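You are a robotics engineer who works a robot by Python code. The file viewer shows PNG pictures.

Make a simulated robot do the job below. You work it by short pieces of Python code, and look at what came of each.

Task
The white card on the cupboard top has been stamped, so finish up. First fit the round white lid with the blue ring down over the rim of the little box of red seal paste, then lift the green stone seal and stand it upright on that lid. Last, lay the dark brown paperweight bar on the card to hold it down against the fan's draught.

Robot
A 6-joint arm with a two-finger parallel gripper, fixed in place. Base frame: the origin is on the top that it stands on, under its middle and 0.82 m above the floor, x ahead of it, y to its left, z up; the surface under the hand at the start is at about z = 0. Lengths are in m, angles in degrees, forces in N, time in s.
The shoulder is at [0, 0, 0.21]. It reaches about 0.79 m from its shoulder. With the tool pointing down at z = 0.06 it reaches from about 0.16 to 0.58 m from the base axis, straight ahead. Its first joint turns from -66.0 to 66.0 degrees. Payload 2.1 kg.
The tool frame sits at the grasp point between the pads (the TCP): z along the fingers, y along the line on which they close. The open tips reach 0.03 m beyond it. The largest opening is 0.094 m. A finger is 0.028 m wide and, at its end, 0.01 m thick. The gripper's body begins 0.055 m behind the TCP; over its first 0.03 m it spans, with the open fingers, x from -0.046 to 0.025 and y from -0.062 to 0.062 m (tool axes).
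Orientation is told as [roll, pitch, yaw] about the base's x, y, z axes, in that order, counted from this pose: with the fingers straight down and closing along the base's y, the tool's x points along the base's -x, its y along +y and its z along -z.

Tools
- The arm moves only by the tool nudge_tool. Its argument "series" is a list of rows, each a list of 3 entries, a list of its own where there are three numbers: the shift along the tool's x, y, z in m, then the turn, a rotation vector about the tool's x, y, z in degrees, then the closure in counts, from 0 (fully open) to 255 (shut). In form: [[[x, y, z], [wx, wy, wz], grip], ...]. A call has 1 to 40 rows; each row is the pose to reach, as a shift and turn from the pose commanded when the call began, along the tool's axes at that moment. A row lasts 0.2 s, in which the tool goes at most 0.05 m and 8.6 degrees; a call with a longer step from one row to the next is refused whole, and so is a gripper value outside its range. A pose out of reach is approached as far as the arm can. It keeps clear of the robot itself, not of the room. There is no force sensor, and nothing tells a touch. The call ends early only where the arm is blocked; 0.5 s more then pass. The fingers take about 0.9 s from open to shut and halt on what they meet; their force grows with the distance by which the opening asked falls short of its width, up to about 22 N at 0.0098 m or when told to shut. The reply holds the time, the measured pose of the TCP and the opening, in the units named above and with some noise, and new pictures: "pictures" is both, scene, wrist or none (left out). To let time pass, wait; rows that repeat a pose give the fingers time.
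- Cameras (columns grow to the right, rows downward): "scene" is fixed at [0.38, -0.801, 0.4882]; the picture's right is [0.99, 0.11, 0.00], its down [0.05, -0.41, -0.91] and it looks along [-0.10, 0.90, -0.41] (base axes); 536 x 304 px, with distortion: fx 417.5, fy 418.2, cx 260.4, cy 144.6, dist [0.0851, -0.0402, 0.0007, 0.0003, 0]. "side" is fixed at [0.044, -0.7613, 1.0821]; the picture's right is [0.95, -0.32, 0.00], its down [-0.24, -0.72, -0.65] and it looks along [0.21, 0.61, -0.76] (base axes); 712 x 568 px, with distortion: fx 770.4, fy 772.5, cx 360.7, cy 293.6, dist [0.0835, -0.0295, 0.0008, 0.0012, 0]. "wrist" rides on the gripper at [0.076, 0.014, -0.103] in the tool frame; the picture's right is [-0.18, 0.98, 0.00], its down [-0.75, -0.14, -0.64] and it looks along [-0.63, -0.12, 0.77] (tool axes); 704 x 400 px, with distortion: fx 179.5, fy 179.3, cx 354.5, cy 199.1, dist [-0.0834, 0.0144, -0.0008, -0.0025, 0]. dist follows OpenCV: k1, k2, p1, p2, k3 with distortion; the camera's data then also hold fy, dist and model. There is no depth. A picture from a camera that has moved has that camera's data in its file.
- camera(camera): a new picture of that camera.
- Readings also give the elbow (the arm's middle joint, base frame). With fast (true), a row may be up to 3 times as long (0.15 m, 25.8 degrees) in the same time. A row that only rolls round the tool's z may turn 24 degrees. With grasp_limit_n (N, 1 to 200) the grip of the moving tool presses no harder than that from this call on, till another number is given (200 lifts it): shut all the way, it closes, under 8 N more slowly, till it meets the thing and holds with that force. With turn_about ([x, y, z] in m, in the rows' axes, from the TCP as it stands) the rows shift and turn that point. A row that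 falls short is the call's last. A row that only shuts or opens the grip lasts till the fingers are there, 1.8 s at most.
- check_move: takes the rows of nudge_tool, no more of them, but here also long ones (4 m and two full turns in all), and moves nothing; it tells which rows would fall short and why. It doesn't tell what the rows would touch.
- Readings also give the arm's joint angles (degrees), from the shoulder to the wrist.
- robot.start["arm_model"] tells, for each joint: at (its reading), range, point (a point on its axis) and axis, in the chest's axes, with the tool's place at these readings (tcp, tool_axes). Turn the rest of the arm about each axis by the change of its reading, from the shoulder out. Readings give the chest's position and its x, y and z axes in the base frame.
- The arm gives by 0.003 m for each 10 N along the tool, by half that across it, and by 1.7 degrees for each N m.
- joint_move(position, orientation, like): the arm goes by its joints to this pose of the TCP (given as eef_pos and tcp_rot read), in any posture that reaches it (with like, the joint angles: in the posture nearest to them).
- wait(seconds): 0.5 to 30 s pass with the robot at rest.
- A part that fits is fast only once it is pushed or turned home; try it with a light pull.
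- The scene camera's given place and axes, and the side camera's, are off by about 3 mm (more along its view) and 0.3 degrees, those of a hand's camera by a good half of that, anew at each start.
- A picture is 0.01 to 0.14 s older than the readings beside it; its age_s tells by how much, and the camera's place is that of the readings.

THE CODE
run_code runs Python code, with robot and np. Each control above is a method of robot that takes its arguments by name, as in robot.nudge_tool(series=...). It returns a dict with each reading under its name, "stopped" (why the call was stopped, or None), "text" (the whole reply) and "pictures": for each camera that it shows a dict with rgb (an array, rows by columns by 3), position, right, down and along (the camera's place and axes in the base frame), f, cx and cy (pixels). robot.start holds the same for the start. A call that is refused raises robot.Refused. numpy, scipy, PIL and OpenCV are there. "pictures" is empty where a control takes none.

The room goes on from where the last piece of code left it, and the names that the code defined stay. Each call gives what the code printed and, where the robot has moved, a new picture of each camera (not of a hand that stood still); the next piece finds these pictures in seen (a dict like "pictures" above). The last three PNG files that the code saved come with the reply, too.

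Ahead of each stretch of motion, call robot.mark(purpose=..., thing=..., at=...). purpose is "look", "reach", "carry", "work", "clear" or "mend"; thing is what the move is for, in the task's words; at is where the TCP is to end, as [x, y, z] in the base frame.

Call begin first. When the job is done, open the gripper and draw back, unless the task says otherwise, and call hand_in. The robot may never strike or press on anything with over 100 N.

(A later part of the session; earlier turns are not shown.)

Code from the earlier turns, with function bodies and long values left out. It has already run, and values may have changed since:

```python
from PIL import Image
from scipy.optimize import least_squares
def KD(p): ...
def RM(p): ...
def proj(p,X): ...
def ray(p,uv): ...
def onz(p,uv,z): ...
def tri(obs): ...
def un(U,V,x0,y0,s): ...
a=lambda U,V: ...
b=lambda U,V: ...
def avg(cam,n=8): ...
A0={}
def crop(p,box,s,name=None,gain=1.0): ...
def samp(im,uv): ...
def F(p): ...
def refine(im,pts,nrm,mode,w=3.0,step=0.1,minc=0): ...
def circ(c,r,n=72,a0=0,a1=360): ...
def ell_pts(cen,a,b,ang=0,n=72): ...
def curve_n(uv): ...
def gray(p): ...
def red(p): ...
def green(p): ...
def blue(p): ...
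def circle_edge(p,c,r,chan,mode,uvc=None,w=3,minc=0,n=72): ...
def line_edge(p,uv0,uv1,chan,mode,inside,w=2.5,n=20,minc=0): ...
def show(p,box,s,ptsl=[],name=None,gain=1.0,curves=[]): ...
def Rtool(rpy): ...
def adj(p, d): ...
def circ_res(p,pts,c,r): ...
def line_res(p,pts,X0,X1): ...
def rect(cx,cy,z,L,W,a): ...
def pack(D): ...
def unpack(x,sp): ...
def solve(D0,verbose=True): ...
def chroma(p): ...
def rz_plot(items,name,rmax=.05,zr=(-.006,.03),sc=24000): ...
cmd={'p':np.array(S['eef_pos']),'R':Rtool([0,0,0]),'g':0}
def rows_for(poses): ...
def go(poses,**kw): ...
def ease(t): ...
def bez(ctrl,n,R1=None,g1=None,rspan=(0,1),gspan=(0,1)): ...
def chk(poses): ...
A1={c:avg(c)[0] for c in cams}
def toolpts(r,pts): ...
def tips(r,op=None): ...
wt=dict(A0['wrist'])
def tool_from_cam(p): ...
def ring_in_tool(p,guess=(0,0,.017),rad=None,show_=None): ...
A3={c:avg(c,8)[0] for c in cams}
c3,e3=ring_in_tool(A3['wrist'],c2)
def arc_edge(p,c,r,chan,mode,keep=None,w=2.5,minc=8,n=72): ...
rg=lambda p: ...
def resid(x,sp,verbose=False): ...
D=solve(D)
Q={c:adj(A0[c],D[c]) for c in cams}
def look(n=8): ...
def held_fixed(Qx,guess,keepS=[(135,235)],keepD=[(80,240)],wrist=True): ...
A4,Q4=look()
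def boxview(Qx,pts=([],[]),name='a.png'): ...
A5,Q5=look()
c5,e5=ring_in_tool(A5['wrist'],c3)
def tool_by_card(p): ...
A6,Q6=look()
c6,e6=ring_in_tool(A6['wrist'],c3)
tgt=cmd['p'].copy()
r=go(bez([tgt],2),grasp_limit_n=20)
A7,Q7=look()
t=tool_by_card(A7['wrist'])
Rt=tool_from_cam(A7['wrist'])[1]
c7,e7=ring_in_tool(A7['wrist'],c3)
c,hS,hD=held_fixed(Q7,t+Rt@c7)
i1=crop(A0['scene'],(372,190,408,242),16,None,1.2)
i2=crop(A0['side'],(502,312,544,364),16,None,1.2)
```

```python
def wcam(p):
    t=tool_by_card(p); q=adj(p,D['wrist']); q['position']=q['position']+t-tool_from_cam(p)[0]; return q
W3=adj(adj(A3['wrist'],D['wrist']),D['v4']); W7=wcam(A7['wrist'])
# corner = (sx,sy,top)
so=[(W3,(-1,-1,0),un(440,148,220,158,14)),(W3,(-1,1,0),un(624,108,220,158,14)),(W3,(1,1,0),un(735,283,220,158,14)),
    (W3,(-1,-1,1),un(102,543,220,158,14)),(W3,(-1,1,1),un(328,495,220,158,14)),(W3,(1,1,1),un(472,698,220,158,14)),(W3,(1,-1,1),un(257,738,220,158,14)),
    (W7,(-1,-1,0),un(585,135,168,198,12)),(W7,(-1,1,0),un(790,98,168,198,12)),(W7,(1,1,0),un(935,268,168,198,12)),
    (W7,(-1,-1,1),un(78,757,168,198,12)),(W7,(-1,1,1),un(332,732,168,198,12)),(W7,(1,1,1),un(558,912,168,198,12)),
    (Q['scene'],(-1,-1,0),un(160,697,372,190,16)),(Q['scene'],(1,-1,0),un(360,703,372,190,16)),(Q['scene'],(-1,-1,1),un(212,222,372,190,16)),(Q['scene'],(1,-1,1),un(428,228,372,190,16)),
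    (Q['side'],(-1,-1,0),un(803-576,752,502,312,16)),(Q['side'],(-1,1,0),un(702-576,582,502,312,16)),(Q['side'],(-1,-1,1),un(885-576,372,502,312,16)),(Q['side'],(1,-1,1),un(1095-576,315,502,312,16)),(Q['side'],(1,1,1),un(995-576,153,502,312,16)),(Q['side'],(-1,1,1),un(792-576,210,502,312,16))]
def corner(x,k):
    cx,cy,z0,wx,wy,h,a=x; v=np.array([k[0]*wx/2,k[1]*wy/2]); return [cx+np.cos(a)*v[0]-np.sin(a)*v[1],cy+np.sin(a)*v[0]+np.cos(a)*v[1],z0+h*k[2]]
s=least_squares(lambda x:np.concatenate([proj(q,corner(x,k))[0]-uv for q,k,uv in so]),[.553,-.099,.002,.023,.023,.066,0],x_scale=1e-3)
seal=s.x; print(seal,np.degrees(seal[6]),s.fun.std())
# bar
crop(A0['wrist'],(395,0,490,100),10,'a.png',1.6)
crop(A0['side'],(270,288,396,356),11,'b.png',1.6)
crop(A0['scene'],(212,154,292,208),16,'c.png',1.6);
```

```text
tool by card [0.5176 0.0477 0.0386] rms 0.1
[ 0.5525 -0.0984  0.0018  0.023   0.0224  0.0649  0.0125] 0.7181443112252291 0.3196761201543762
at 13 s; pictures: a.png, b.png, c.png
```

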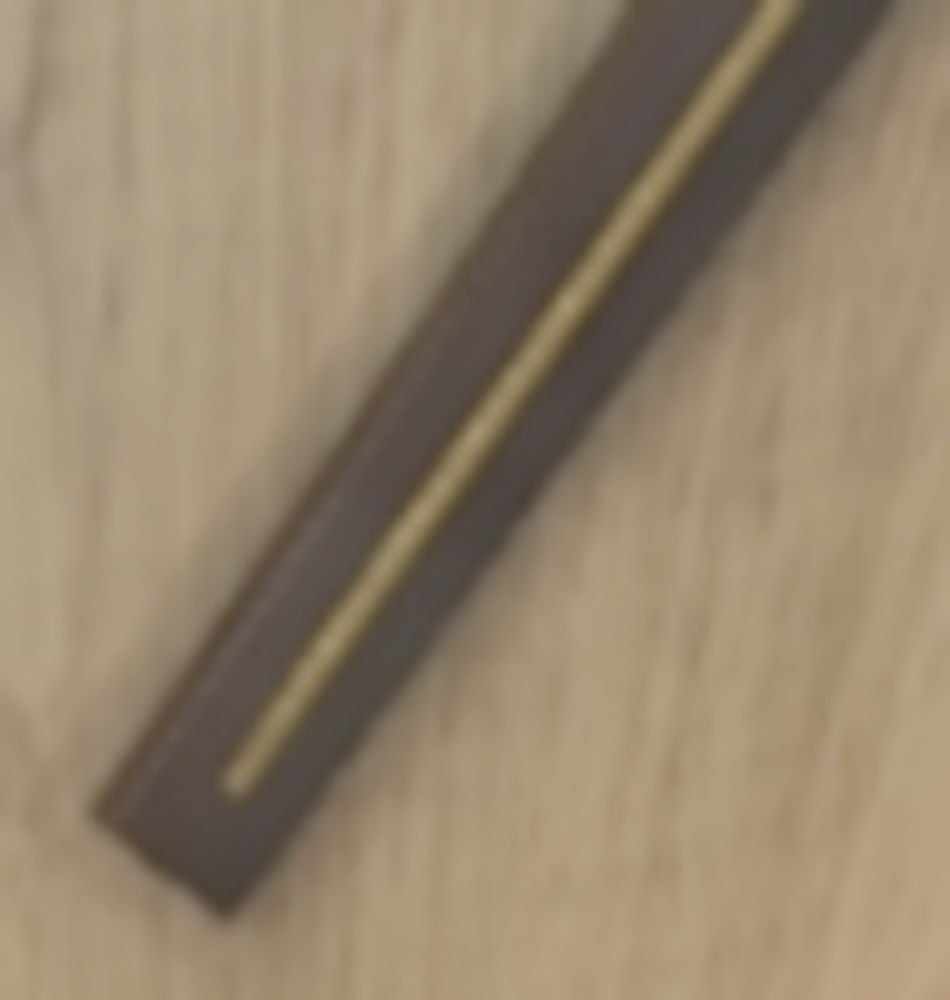

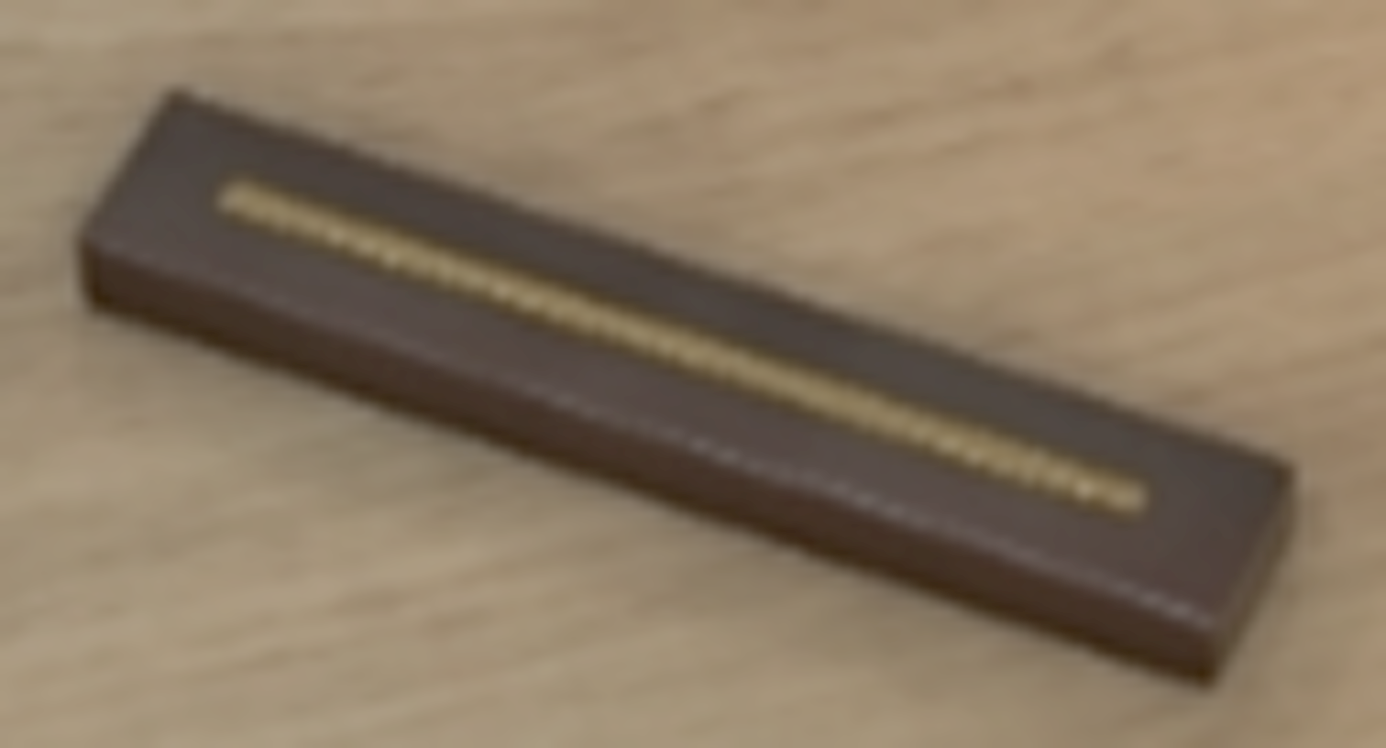

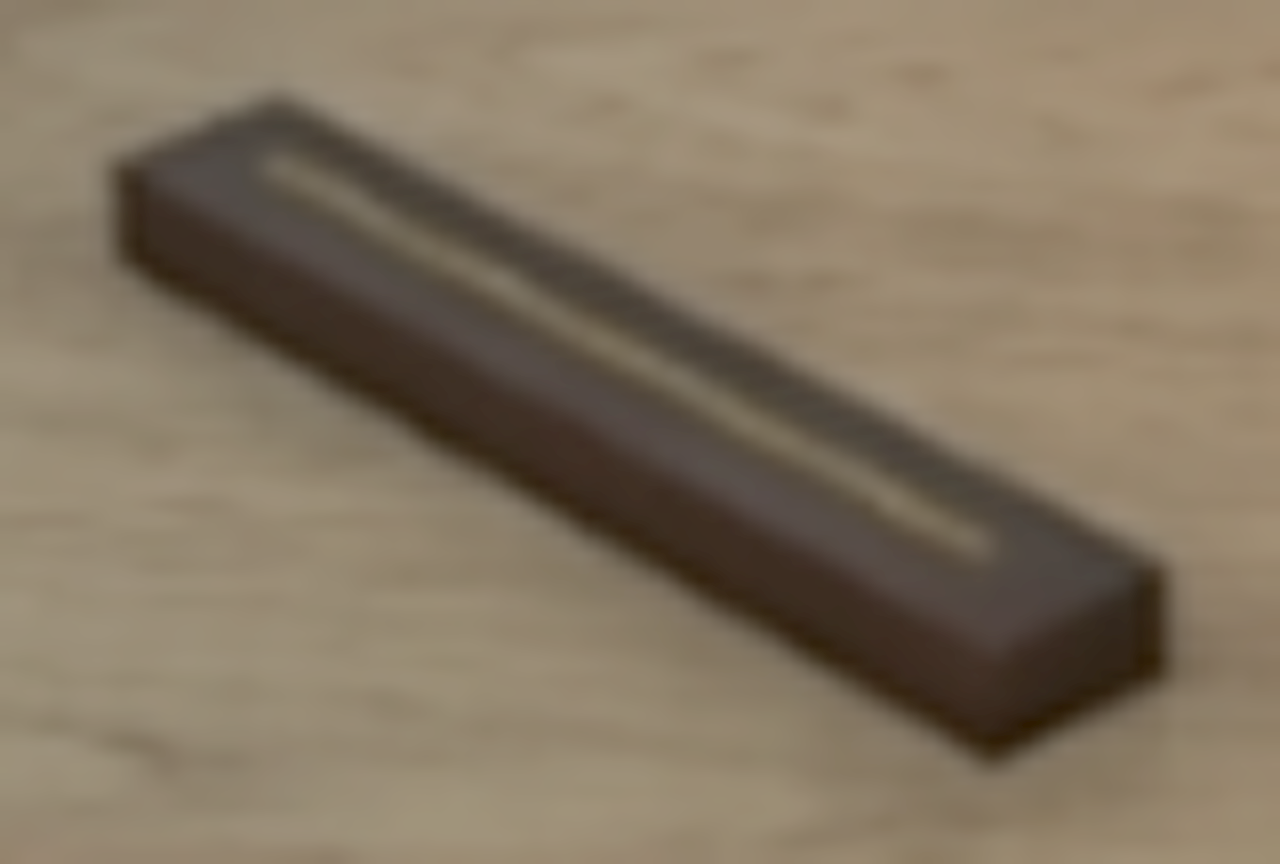

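```python
def spl(way,n,R1=None,g1=None,rspan=(0,1),gspan=(0,1)): return bez(way,n,R1,g1,rspan,gspan)
p0=cmd['p'].copy()
robot.mark(purpose='clear',thing='round white lid with the blue ring',at=[float(p0[0]),float(p0[1]),0.07])
pu=np.r_[p0[:2],.039]
r=go([(pu,cmd['R'],255),(pu,cmd['R'],0)])
print(r['opening'])
if r['opening']>0.09:
    sg=np.array([seal[0]-.0006,seal[1]+.0005,.108])
    poses=bez([np.r_[p0[:2],.125],np.r_[p0[:2],.15],np.r_[sg[:2],.155],sg],11,g1=115,gspan=(.35,.8))
    for p,R,g in poses: print(p,round(g))
    chk(poses)
```

```text
{'time_s': 13.4, 'eef_pos': [0.5162, 0.0483, 0.0372], 'tcp_rot': [0.0, -0.1, 0.0], 'opening': 0.094, 'stopped': None} cmd [0.5166 0.0485 0.039 ]
0.094
[0.5166 0.0485 0.0445] 0
[0.5167 0.0484 0.0595] 0
[0.517  0.0469 0.082 ] 0
[0.5189 0.0391 0.1084] 3
[0.5241 0.0176 0.1295] 27
[ 0.5312 -0.0121  0.1386] 50
[ 0.5385 -0.0422  0.1396] 73
[ 0.5449 -0.0688  0.1349] 96
[ 0.5496 -0.0885  0.1253] 115
[ 0.5517 -0.0971  0.1134] 115
[ 0.5519 -0.0979  0.108 ] 115
max step 0.03191114272590274 max turn 0.0
every row is in reach
at 13 s; pictures: scene, wrist, side
```

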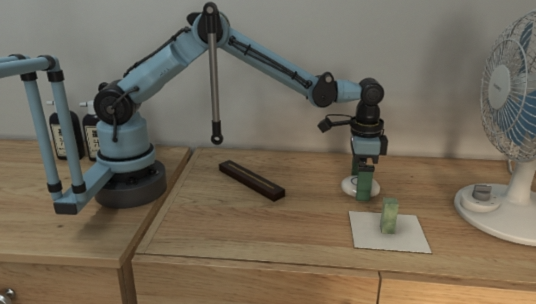

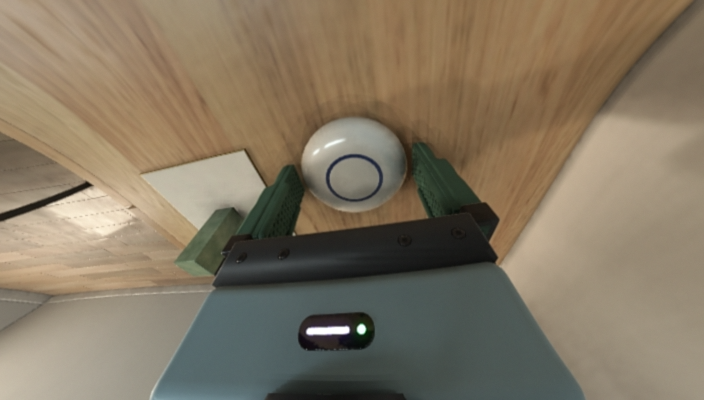

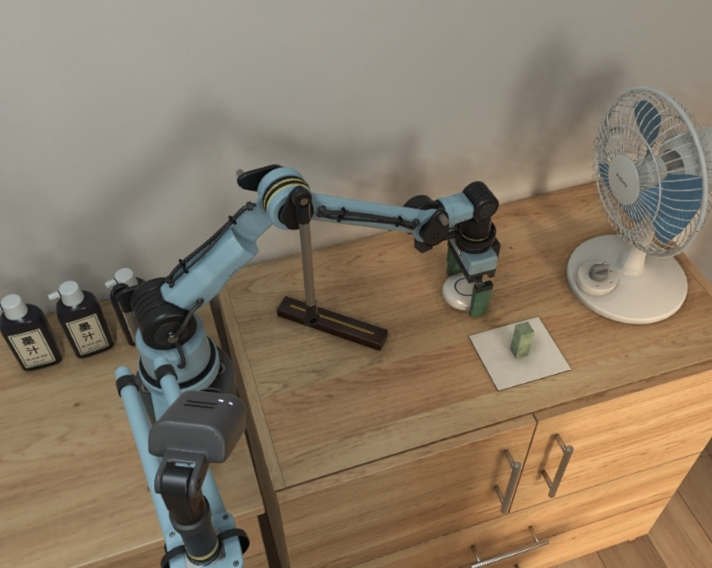

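```python
robot.mark(purpose='reach',thing='green stone seal',at=[float(sg[0]),float(sg[1]),0.06])
r=go(poses)
A8,Q8=look(); r8=r
t,Rt=tool_from_cam(A8['wrist']); print(t)
c,hS,hD=held_fixed(Q8,[.518,.049,.0236],[(0,359)],[(0,359)])
def boxcurves(q,x):
    top=[corner(x,k) for k in [(-1,-1,1),(1,-1,1),(1,1,1),(-1,1,1)]]; bot=[corner(x,k) for k in [(-1,-1,0),(1,-1,0),(1,1,0),(-1,1,0)]]
    return [proj(q,top),proj(q,bot)]
show(Q8['wrist'],(270,70,500,220),6,[],'a.png',1.2,boxcurves(Q8['wrist'],seal)+[proj(Q8['wrist'],rect(*D['card'])),proj(Q8['wrist'],circ(c,.0204))])
boxview(Q8,(hS,hD),'b.png')
```

```text
{'time_s': 16.0, 'eef_pos': [0.5519, -0.0987, 0.1092], 'tcp_rot': [-0.3, 0.2, -0.1], 'opening': 0.0512, 'stopped': None} cmd [ 0.5519 -0.0979  0.108 ]
[ 0.5535 -0.099   0.1088]
ring by fixed cams [0.518  0.0491 0.0238] rms 0.09 off box [0.0003 0.0007 0.0095]
at 16 s; pictures: scene, wrist, side, a.png, b.png
```

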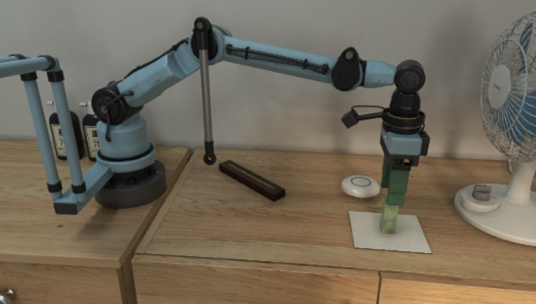

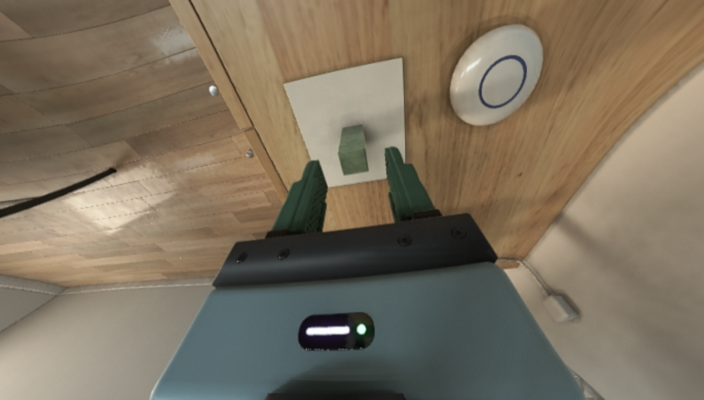

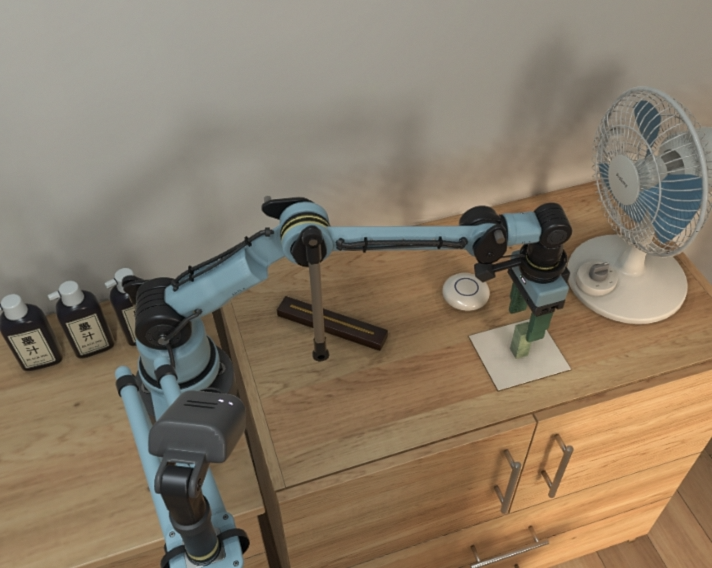

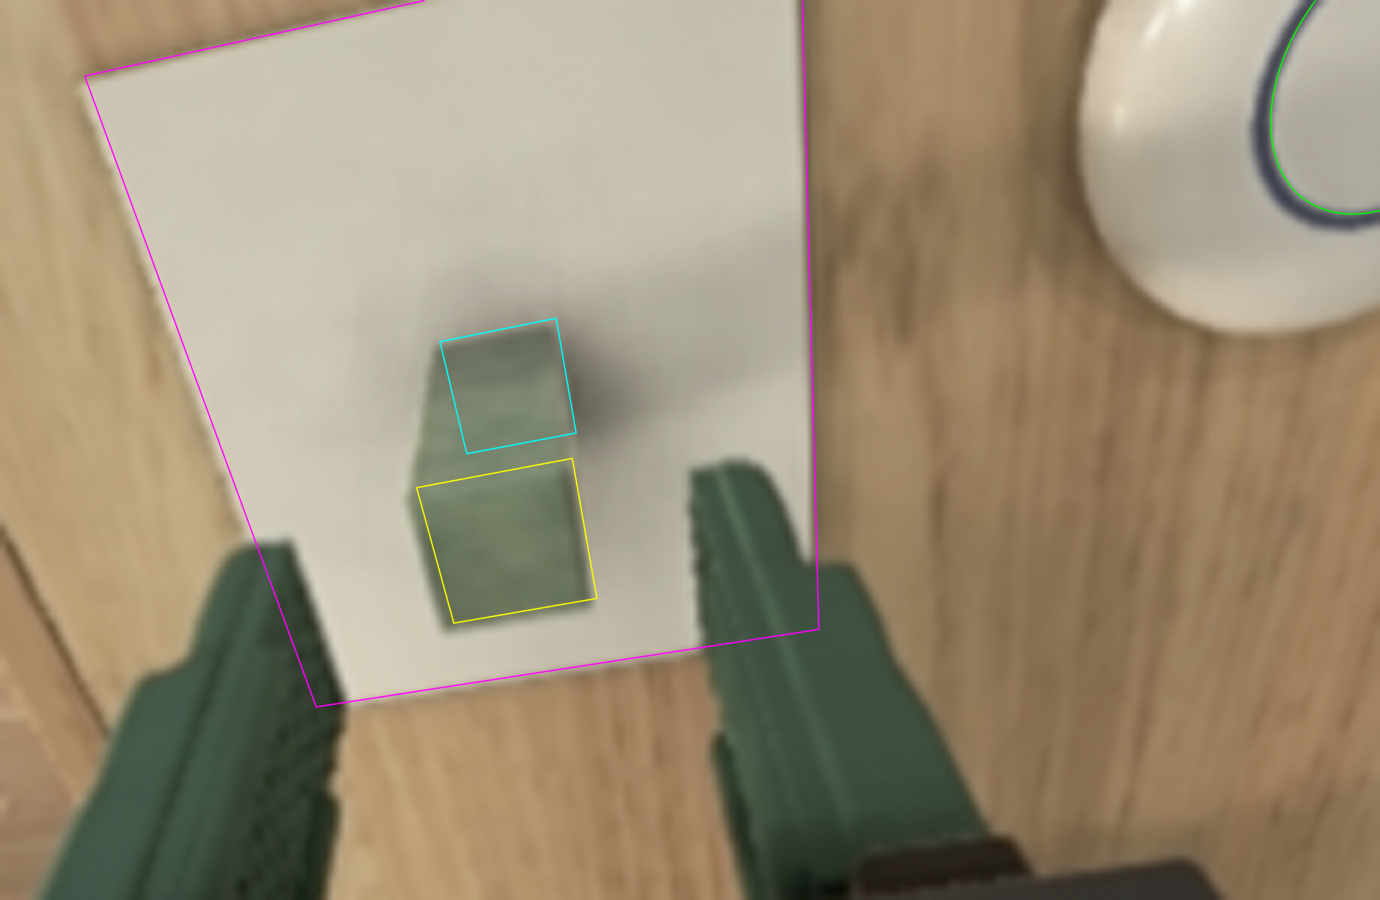

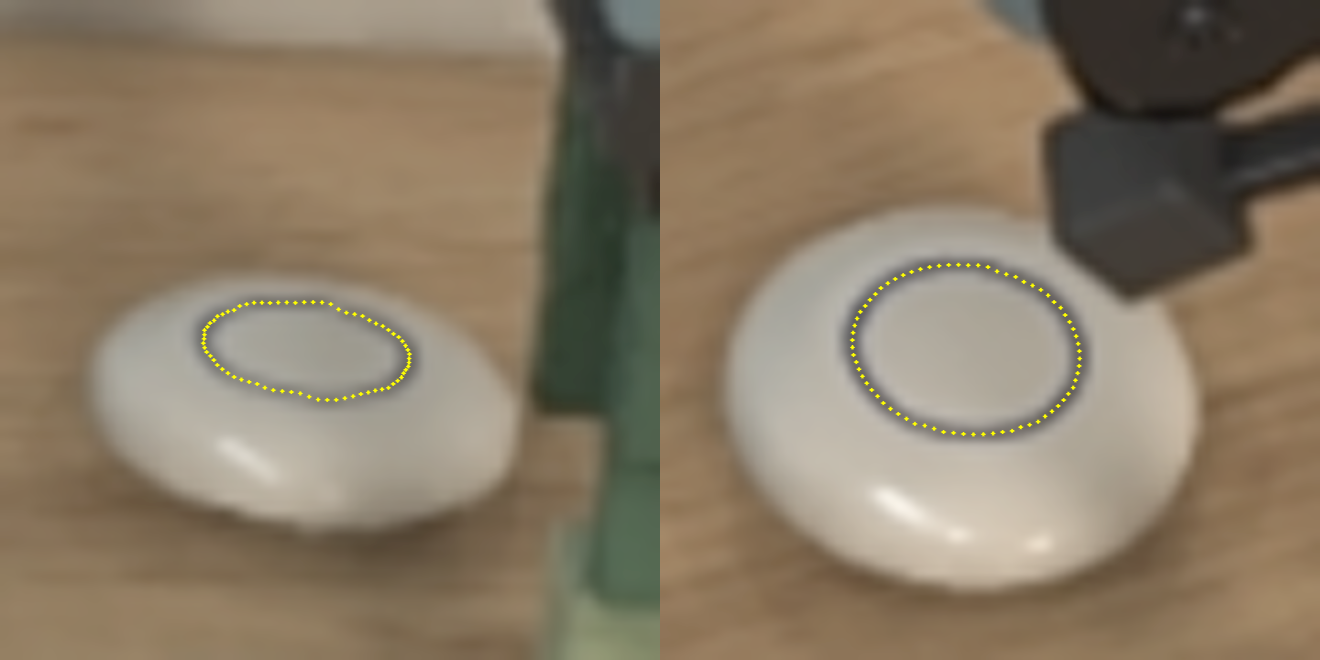

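```python
WT=adj(wt,D['wrist'])
t8=tool_by_card(A8['wrist'])
W8=wcam(A8['wrist'])
uv=[un(U,V,270,70,6) for U,V in [(407,497),(566,466),(594,606),(444,633)]]
X=onz(W8,uv,seal[2]+seal[5]); print(X,X.mean(0),'seal - tool',X.mean(0)-t8,'model',seal[:2]-t8[:2])
off=(X.mean(0)[:2]+seal[:2])/2-t8[:2]
tgt=np.r_[cmd['p'][:2]+off,.060]; print(tgt)
assert np.abs(off).max()<.003
robot.mark(purpose='reach',thing='green stone seal',at=tgt.tolist())
r=go(bez([tgt],5,g1=155,gspan=(.2,1)))
A9,Q9=look(4)
t9=tool_by_card(A9['wrist']); print('seal - tool',seal[:2]-t9[:2])
crop(A9['wrist'],(290,100,420,240),7,'a.png',1.3);
```

```text
tool by card [ 0.5526 -0.0979  0.1082] rms 0.1
tool by card [ 0.5526 -0.0979  0.1082] rms 0.1
[[ 0.5412 -0.1101  0.0667]
 [ 0.5407 -0.0871  0.0667]
 [ 0.5639 -0.0864  0.0667]
 [ 0.5644 -0.11    0.0667]] [ 0.5525 -0.0984  0.0667] seal - tool [-0.     -0.0005 -0.0415] model [-0.0001 -0.0005]
[ 0.5518 -0.0984  0.06  ]
{'time_s': 17.2, 'eef_pos': [0.5512, -0.0997, 0.0603], 'tcp_rot': [-0.3, 0.2, -0.1], 'opening': 0.0372, 'stopped': None} cmd [ 0.5518 -0.0984  0.06  ]
tool by card [ 0.5521 -0.0981  0.0603] rms 0.1
seal - tool [ 0.0004 -0.0002]
at 17 s; pictures: scene, wrist, side, a.png
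```

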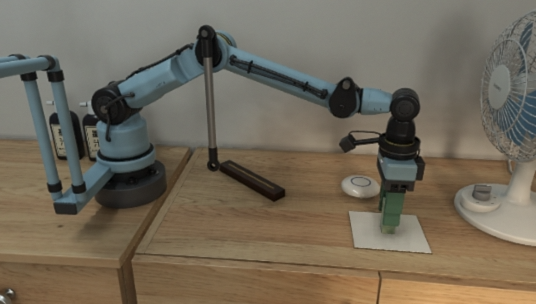

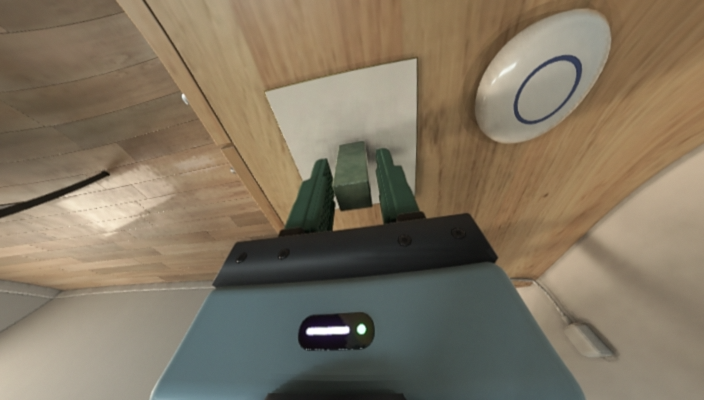

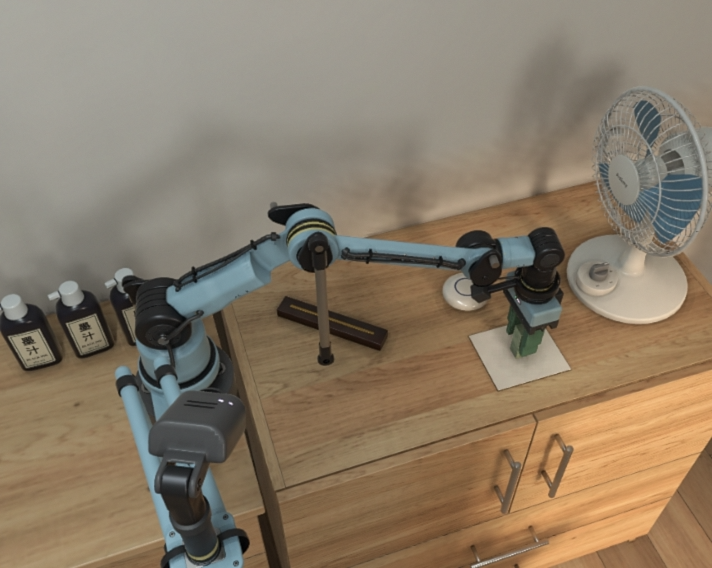

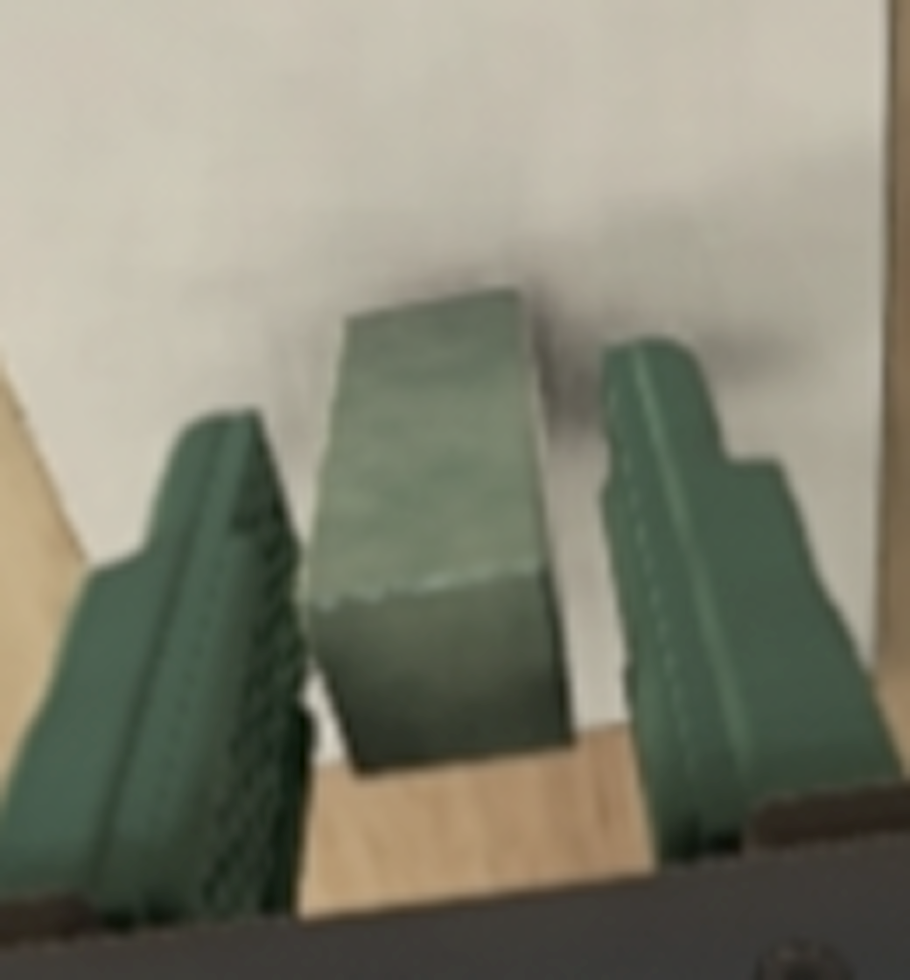

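```python
r=go([(cmd['p'],cmd['R'],255)],grasp_limit_n=14)
A10,Q10=look(4); t10=tool_by_card(A10['wrist'])
lidc=np.array([.5181,.0487,.0237])
assert .017<r['opening']<.026
p0=cmd['p'].copy(); sl=np.array([lidc[0]-.0005-.0004,lidc[1]+.0005,.090])
poses=bez([np.r_[p0[:2],.125],np.r_[p0[:2],.135],np.r_[sl[:2],.145],sl],11)
for p,R,g in poses: print(p,round(g))
chk(poses)
robot.mark(purpose='carry',thing='green stone seal',at=[float(sl[0]),float(sl[1]),0.082])
r=go(poses)
A11,Q11=look(); r11=r
t11=tool_by_card(A11['wrist'])
i1=crop(A10['wrist'],(300,110,410,230),6,None,1.3); i2=crop(A11['wrist'],(300,110,410,230),6,None,1.3)
Image.fromarray(np.hstack([i1,i2])).save('a.png')
boxview(Q11,name='b.png')
```

```text
{'time_s': 18.4, 'eef_pos': [0.5512, -0.0997, 0.0603], 'tcp_rot': [-0.3, 0.2, -0.1], 'opening': 0.0282, 'stopped': None} cmd [ 0.5518 -0.0984  0.06  ]
tool by card [ 0.552  -0.0981  0.0603] rms 0.11
Traceback (most recent call last):
  File "code25", line 5, in <module>
    assert .017<r['opening']<.026
           ^^^^^^^^^^^^^^^^^^^^^^
AssertionError
at 18 s; pictures: scene, wrist, side
```

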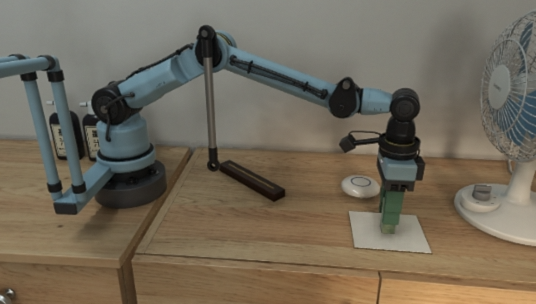

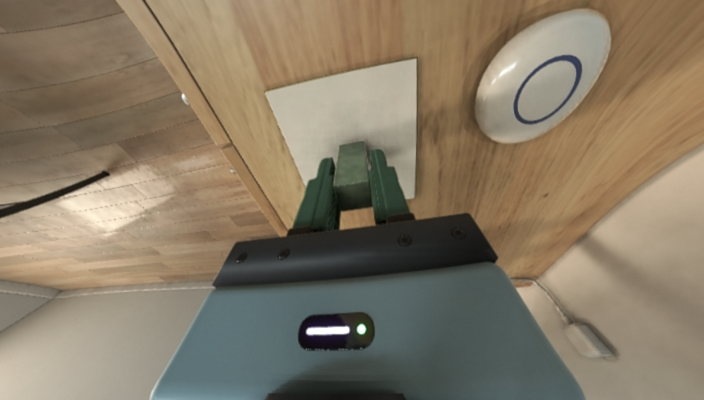

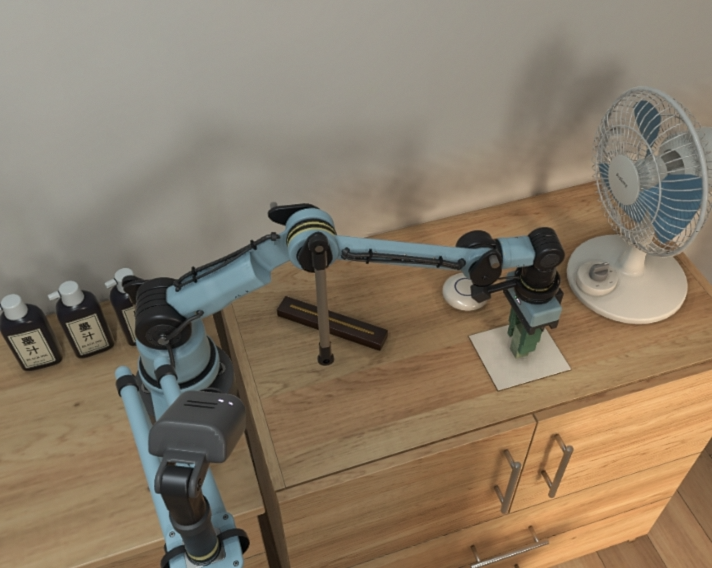

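```python
An,Qn=look(6)
i1=crop(A9['wrist'],(310,130,400,235),8,None,1.6); i2=crop(An['wrist'],(310,130,400,235),8,None,1.6)
Image.fromarray(np.hstack([i1,i2])).save('a.png')
i1=crop(An['scene'],(365,170,425,245),11,None,1.4); i2=crop(An['side'],(495,290,561,365),11,None,1.4)
Image.fromarray(np.hstack([i1,i2])).save('b.png')
print(r['text']); print(np.abs(An['wrist']['f32']-A10['wrist']['f32'])[130:235,310:400].max())
```

```text
time_s: 18.4
eef_pos: [0.5512, -0.0997, 0.0603]
tcp_rot: [-0.3, 0.2, -0.1]
opening: 0.0282
joint angles: [10.1, 61.9, 0.0, 106.5, -0.3, 90.0, -10.0]
elbow: [0.2185, -0.0396, 0.3242]
joints allow a turn about the tool's z of: [180.0, -160.0]
chest position: [-0.0004, -0.0003, 0.2096]
chest axes: [[1.0, 0.0, 0.0], [0.0, 1.0, 0.0], [0.0, 0.0, 1.0]]
2.25
at 18 s; pictures: a.png, b.png
```

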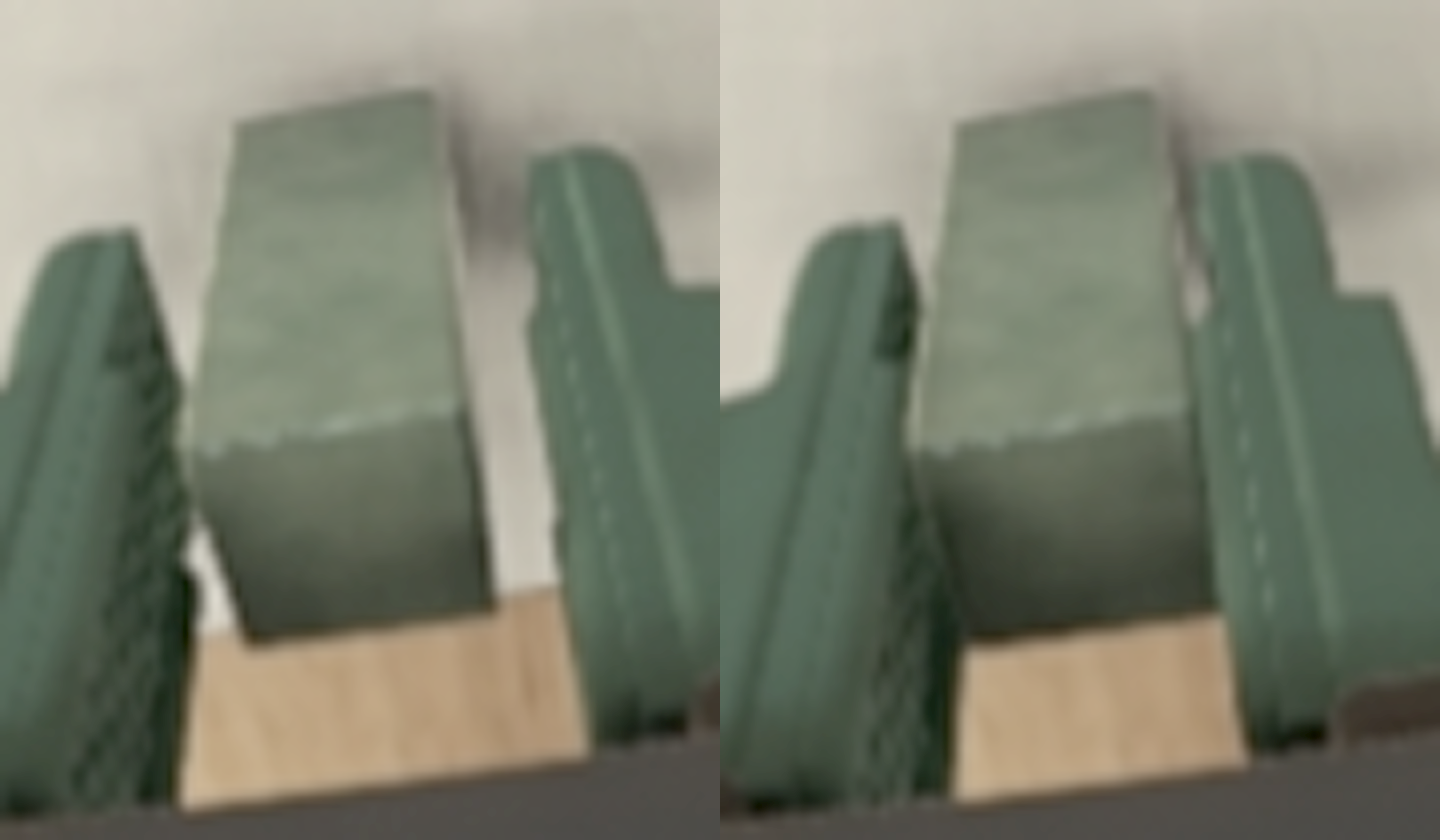

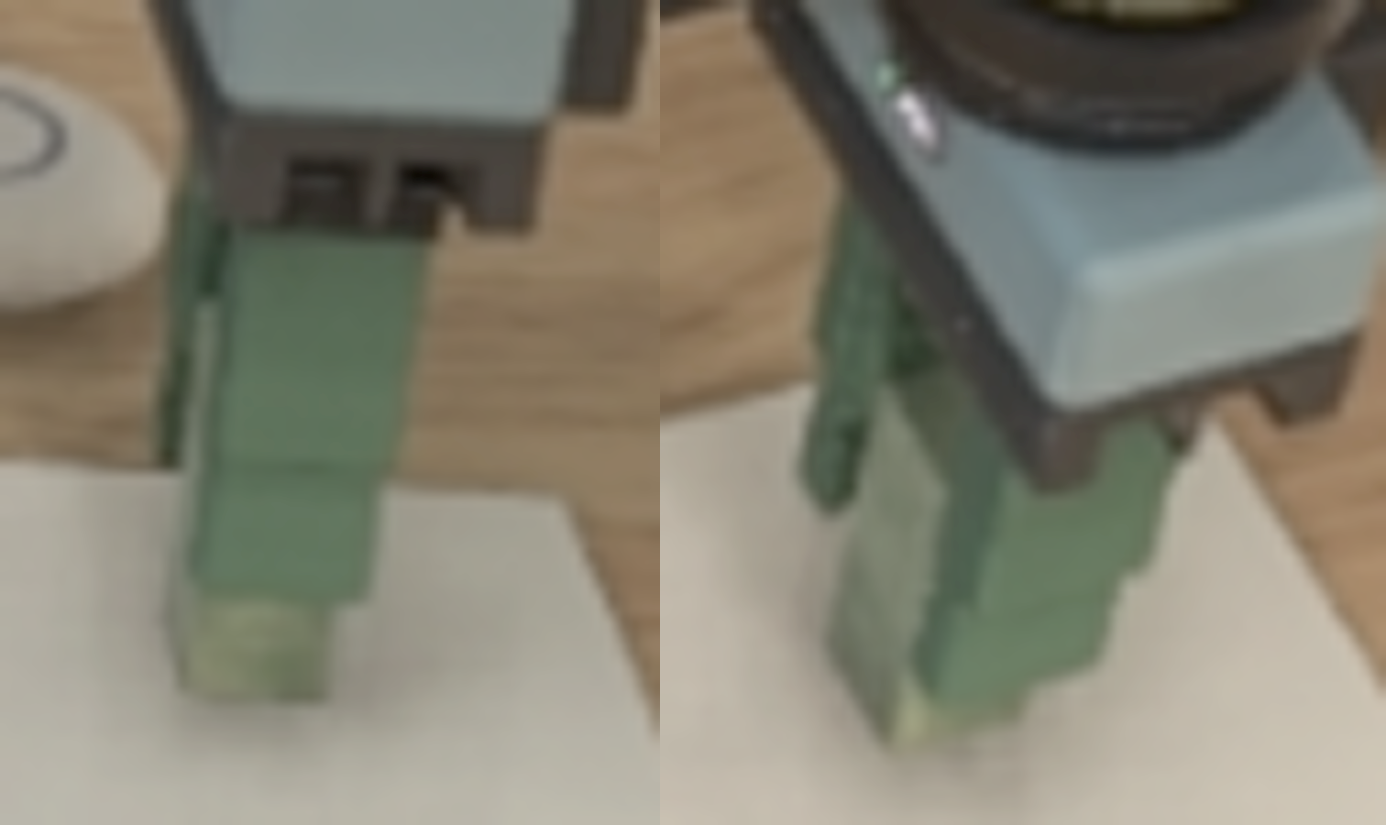

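```python
def onx(q,uv,x):
    d=ray(q,uv); t=(x-q['position'][0])/d[:,0]; return q['position']+d*t[:,None]
pts={'R tip':(479,163),'R pad start':(473,325),'R pad mid':(497,600),'R pad up':(527,755),'L tip':(175,220),'L pad start':(178,372)}
for k,(U,V) in pts.items(): print(k,onx(WT,un(U,V,310,130,8),.0135)[0],onx(WT,un(U,V,310,130,8),-.0135)[0])
for k,(U,V) in {'L far edge':(245,660),'L far edge2':(232,785)}.items(): print(k,onx(WT,un(U,V,310,130,8),-.0135)[0])
```

```text
R tip [0.0135 0.0151 0.0309] [-0.0135  0.0157  0.0888]
R pad start [0.0135 0.0125 0.0009] [-0.0135  0.0118  0.0456]
R pad mid [ 0.0135  0.0117 -0.0328] [-0.0135  0.0108 -0.0028]
R pad up [ 0.0135  0.0124 -0.0461] [-0.0135  0.0117 -0.022 ]
L tip [ 0.0135 -0.0155  0.03  ] [-0.0135 -0.0284  0.0875]
L pad start [ 0.0135 -0.0124  0.001 ] [-0.0135 -0.024   0.0459]
L far edge [-0.0135 -0.0127 -0.0061]
L far edge2 [-0.0135 -0.013  -0.0211]
at 18 s; pictures: none, as the robot has not moved
```

```python
p0=cmd['p'].copy(); sl=np.array([lidc[0]-.0005-.0004,lidc[1]+.0005,.090])
poses=bez([np.r_[p0[:2],.125],np.r_[p0[:2],.135],np.r_[sl[:2],.145],sl],12)
for p,R,g in poses: print(p,round(g))
chk(poses)
robot.mark(purpose='carry',thing='green stone seal',at=[float(sl[0]),float(sl[1]),0.082])
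r=go(poses)
A11,Q11=look(); r11=r
t11=tool_by_card(A11['wrist'])
i1=crop(A10['wrist'],(300,110,410,230),6,None,1.3); i2=crop(A11['wrist'],(300,110,410,230),6,None,1.3)
Image.fromarray(np.hstack([i1,i2])).save('a.png')
boxview(Q11,name='b.png')
```

```text
[ 0.5518 -0.0983  0.0642] 255
[ 0.5518 -0.0982  0.076 ] 255
[ 0.5513 -0.0963  0.0936] 255
[ 0.549  -0.0863  0.113 ] 255
[ 0.544  -0.0648  0.1247] 255
[ 0.5379 -0.0392  0.1289] 255
[ 0.5318 -0.0132  0.1284] 255
[0.5262 0.011  0.1241] 255
[0.5214 0.0312 0.1162] 255
[0.5183 0.0444 0.1049] 255
[0.5173 0.0489 0.0942] 255
[0.5172 0.0492 0.09  ] 255
max step 0.026712582316528247 max turn 0.0
every row is in reach
{'time_s': 21.2, 'eef_pos': [0.5179, 0.0486, 0.0895], 'tcp_rot': [0.0, 0.2, -0.1], 'opening': 0.0282, 'stopped': None} cmd [0.5172 0.0492 0.09  ]
tool by card [0.518  0.0494 0.0898] rms 0.11
at 21 s; pictures: scene, wrist, side, a.png, b.png
```

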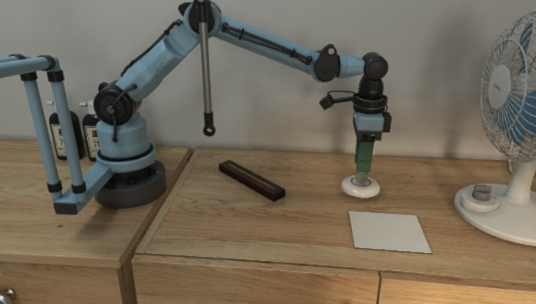

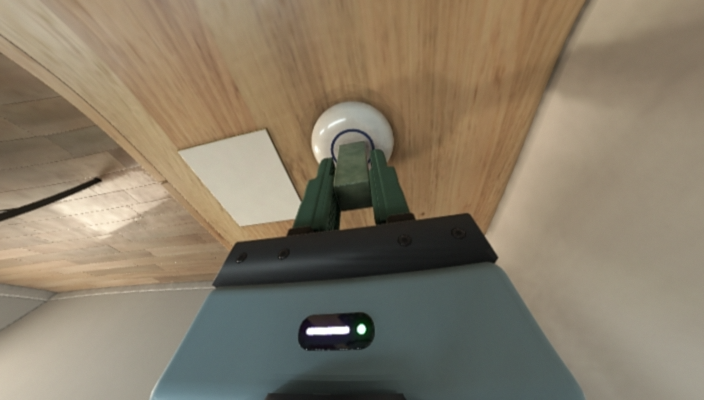

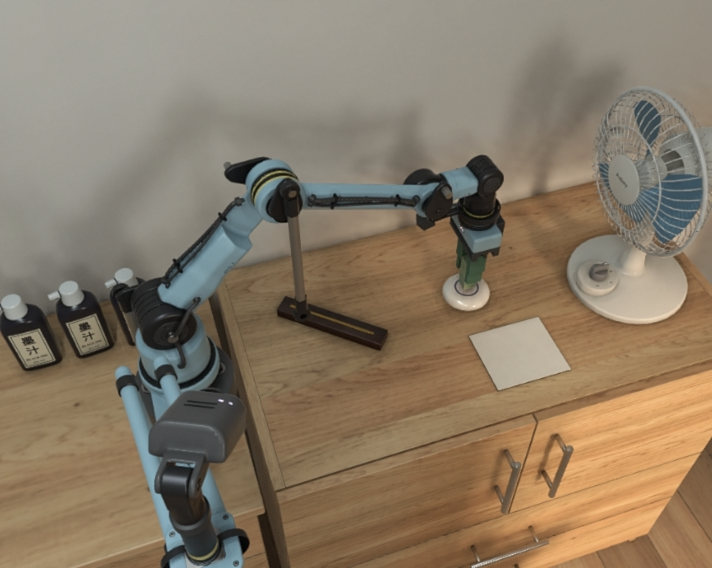

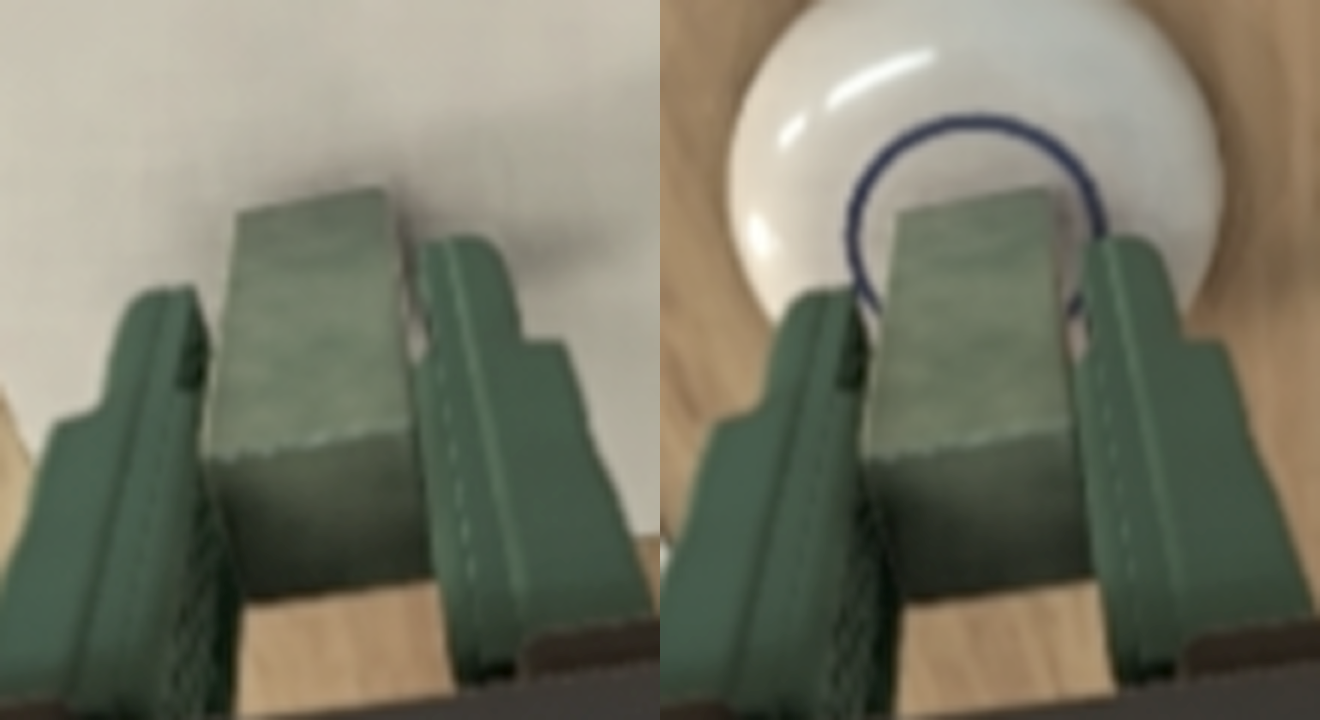

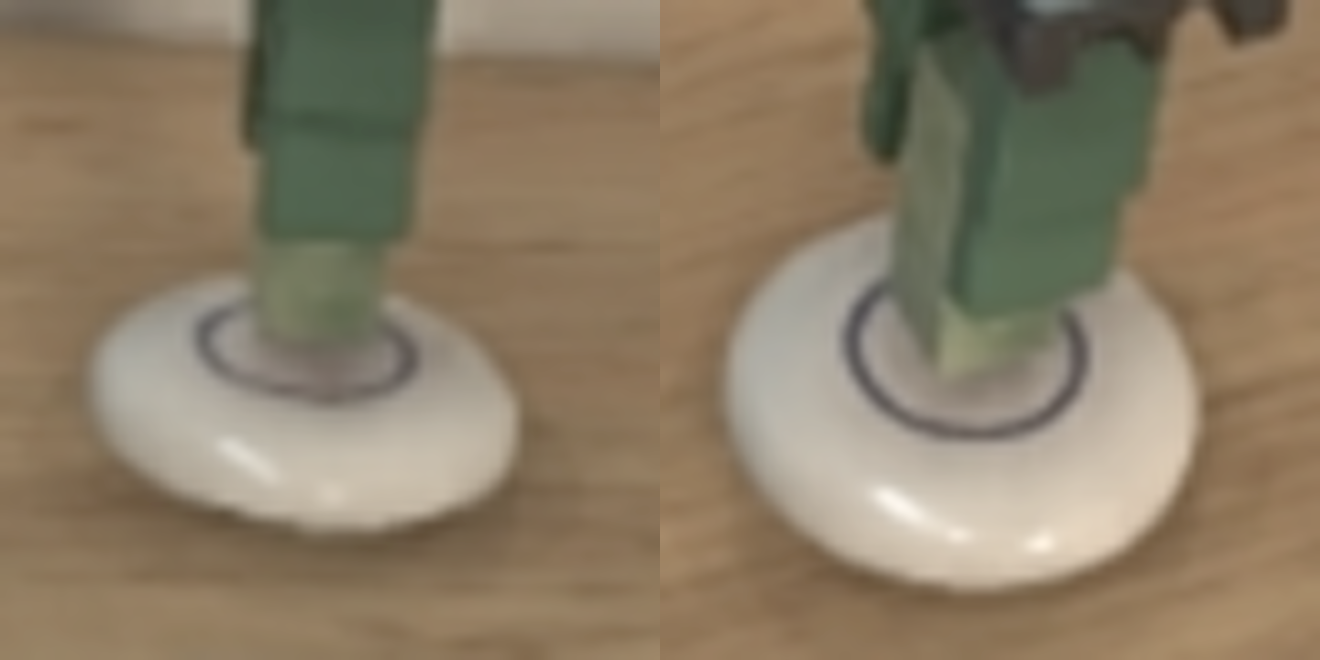

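```python
tgt=cmd['p']+[-.0003,-.0005,0]; tgt[2]=.0812
robot.mark(purpose='carry',thing='green stone seal',at=tgt.tolist())
r=go(bez([tgt],4))
A12,Q12=look(6); t12=tool_by_card(A12['wrist'])
i1=crop(A11['wrist'],(300,110,410,230),6,None,1.3); i2=crop(A12['wrist'],(300,110,410,230),6,None,1.3)
Image.fromarray(np.hstack([i1,i2])).save('a.png')
boxview(Q12,name='b.png')
# the bar
W0=adj(adj(A0['wrist'],D['wrist']),D['v2']); W1=adj(adj(A1['wrist'],D['wrist']),D['v3'])
bo=[(Q['side'],(-1,1,1),un(175,88,270,288,11)),(Q['side'],(-1,-1,1),un(78,238,270,288,11)),(Q['side'],(-1,-1,0),un(86,303,270,288,11)),(Q['side'],(1,1,1),un(1298,465,270,288,11)),(Q['side'],(1,-1,0),un(1213,692,270,288,11)),(Q['side'],(1,-1,1),un(1218,628,270,288,11)),
    (Q['scene'],(-1,1,1),un(278,90,212,154,16)),(Q['scene'],(-1,-1,1),un(108,165,212,154,16)),(Q['scene'],(-1,-1,0),un(118,255,212,154,16)),(Q['scene'],(1,1,1),un(1170,565,212,154,16)),(Q['scene'],(1,1,0),un(1168,668,212,154,16)),(Q['scene'],(1,-1,0),un(992,772,212,154,16)),
    (W0,(1,1,1),un(232,922,395,0,10)),(W0,(1,-1,0),un(88,812,395,0,10))]
s=least_squares(lambda x:np.r_[np.concatenate([proj(q,corner(x,k))[0]-uv for q,k,uv in bo]),(x[2]-.0003)/.001],[.265,.058,0,.2,.031,.018,-.72],x_scale=1e-3)
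bar=s.x; print(bar,np.degrees(bar[6]),s.fun.std())
show(W1,(450,10,704,230),5,[],'c.png',1.4,boxcurves(W1,bar));
```

```text
{'time_s': 22.2, 'eef_pos': [0.5159, 0.0467, 0.0827], 'tcp_rot': [0.0, 0.2, -0.1], 'opening': 0.0282, 'stopped': None} cmd [0.5169 0.0487 0.0812]
tool by card [0.5182 0.0481 0.0817] rms 0.13
[ 0.2658  0.0597  0.0004  0.1981  0.0344  0.0172 -0.7312] -41.89259965924492 0.2693674850531623
at 22 s; pictures: scene, wrist, side, a.png, b.png, c.png
```

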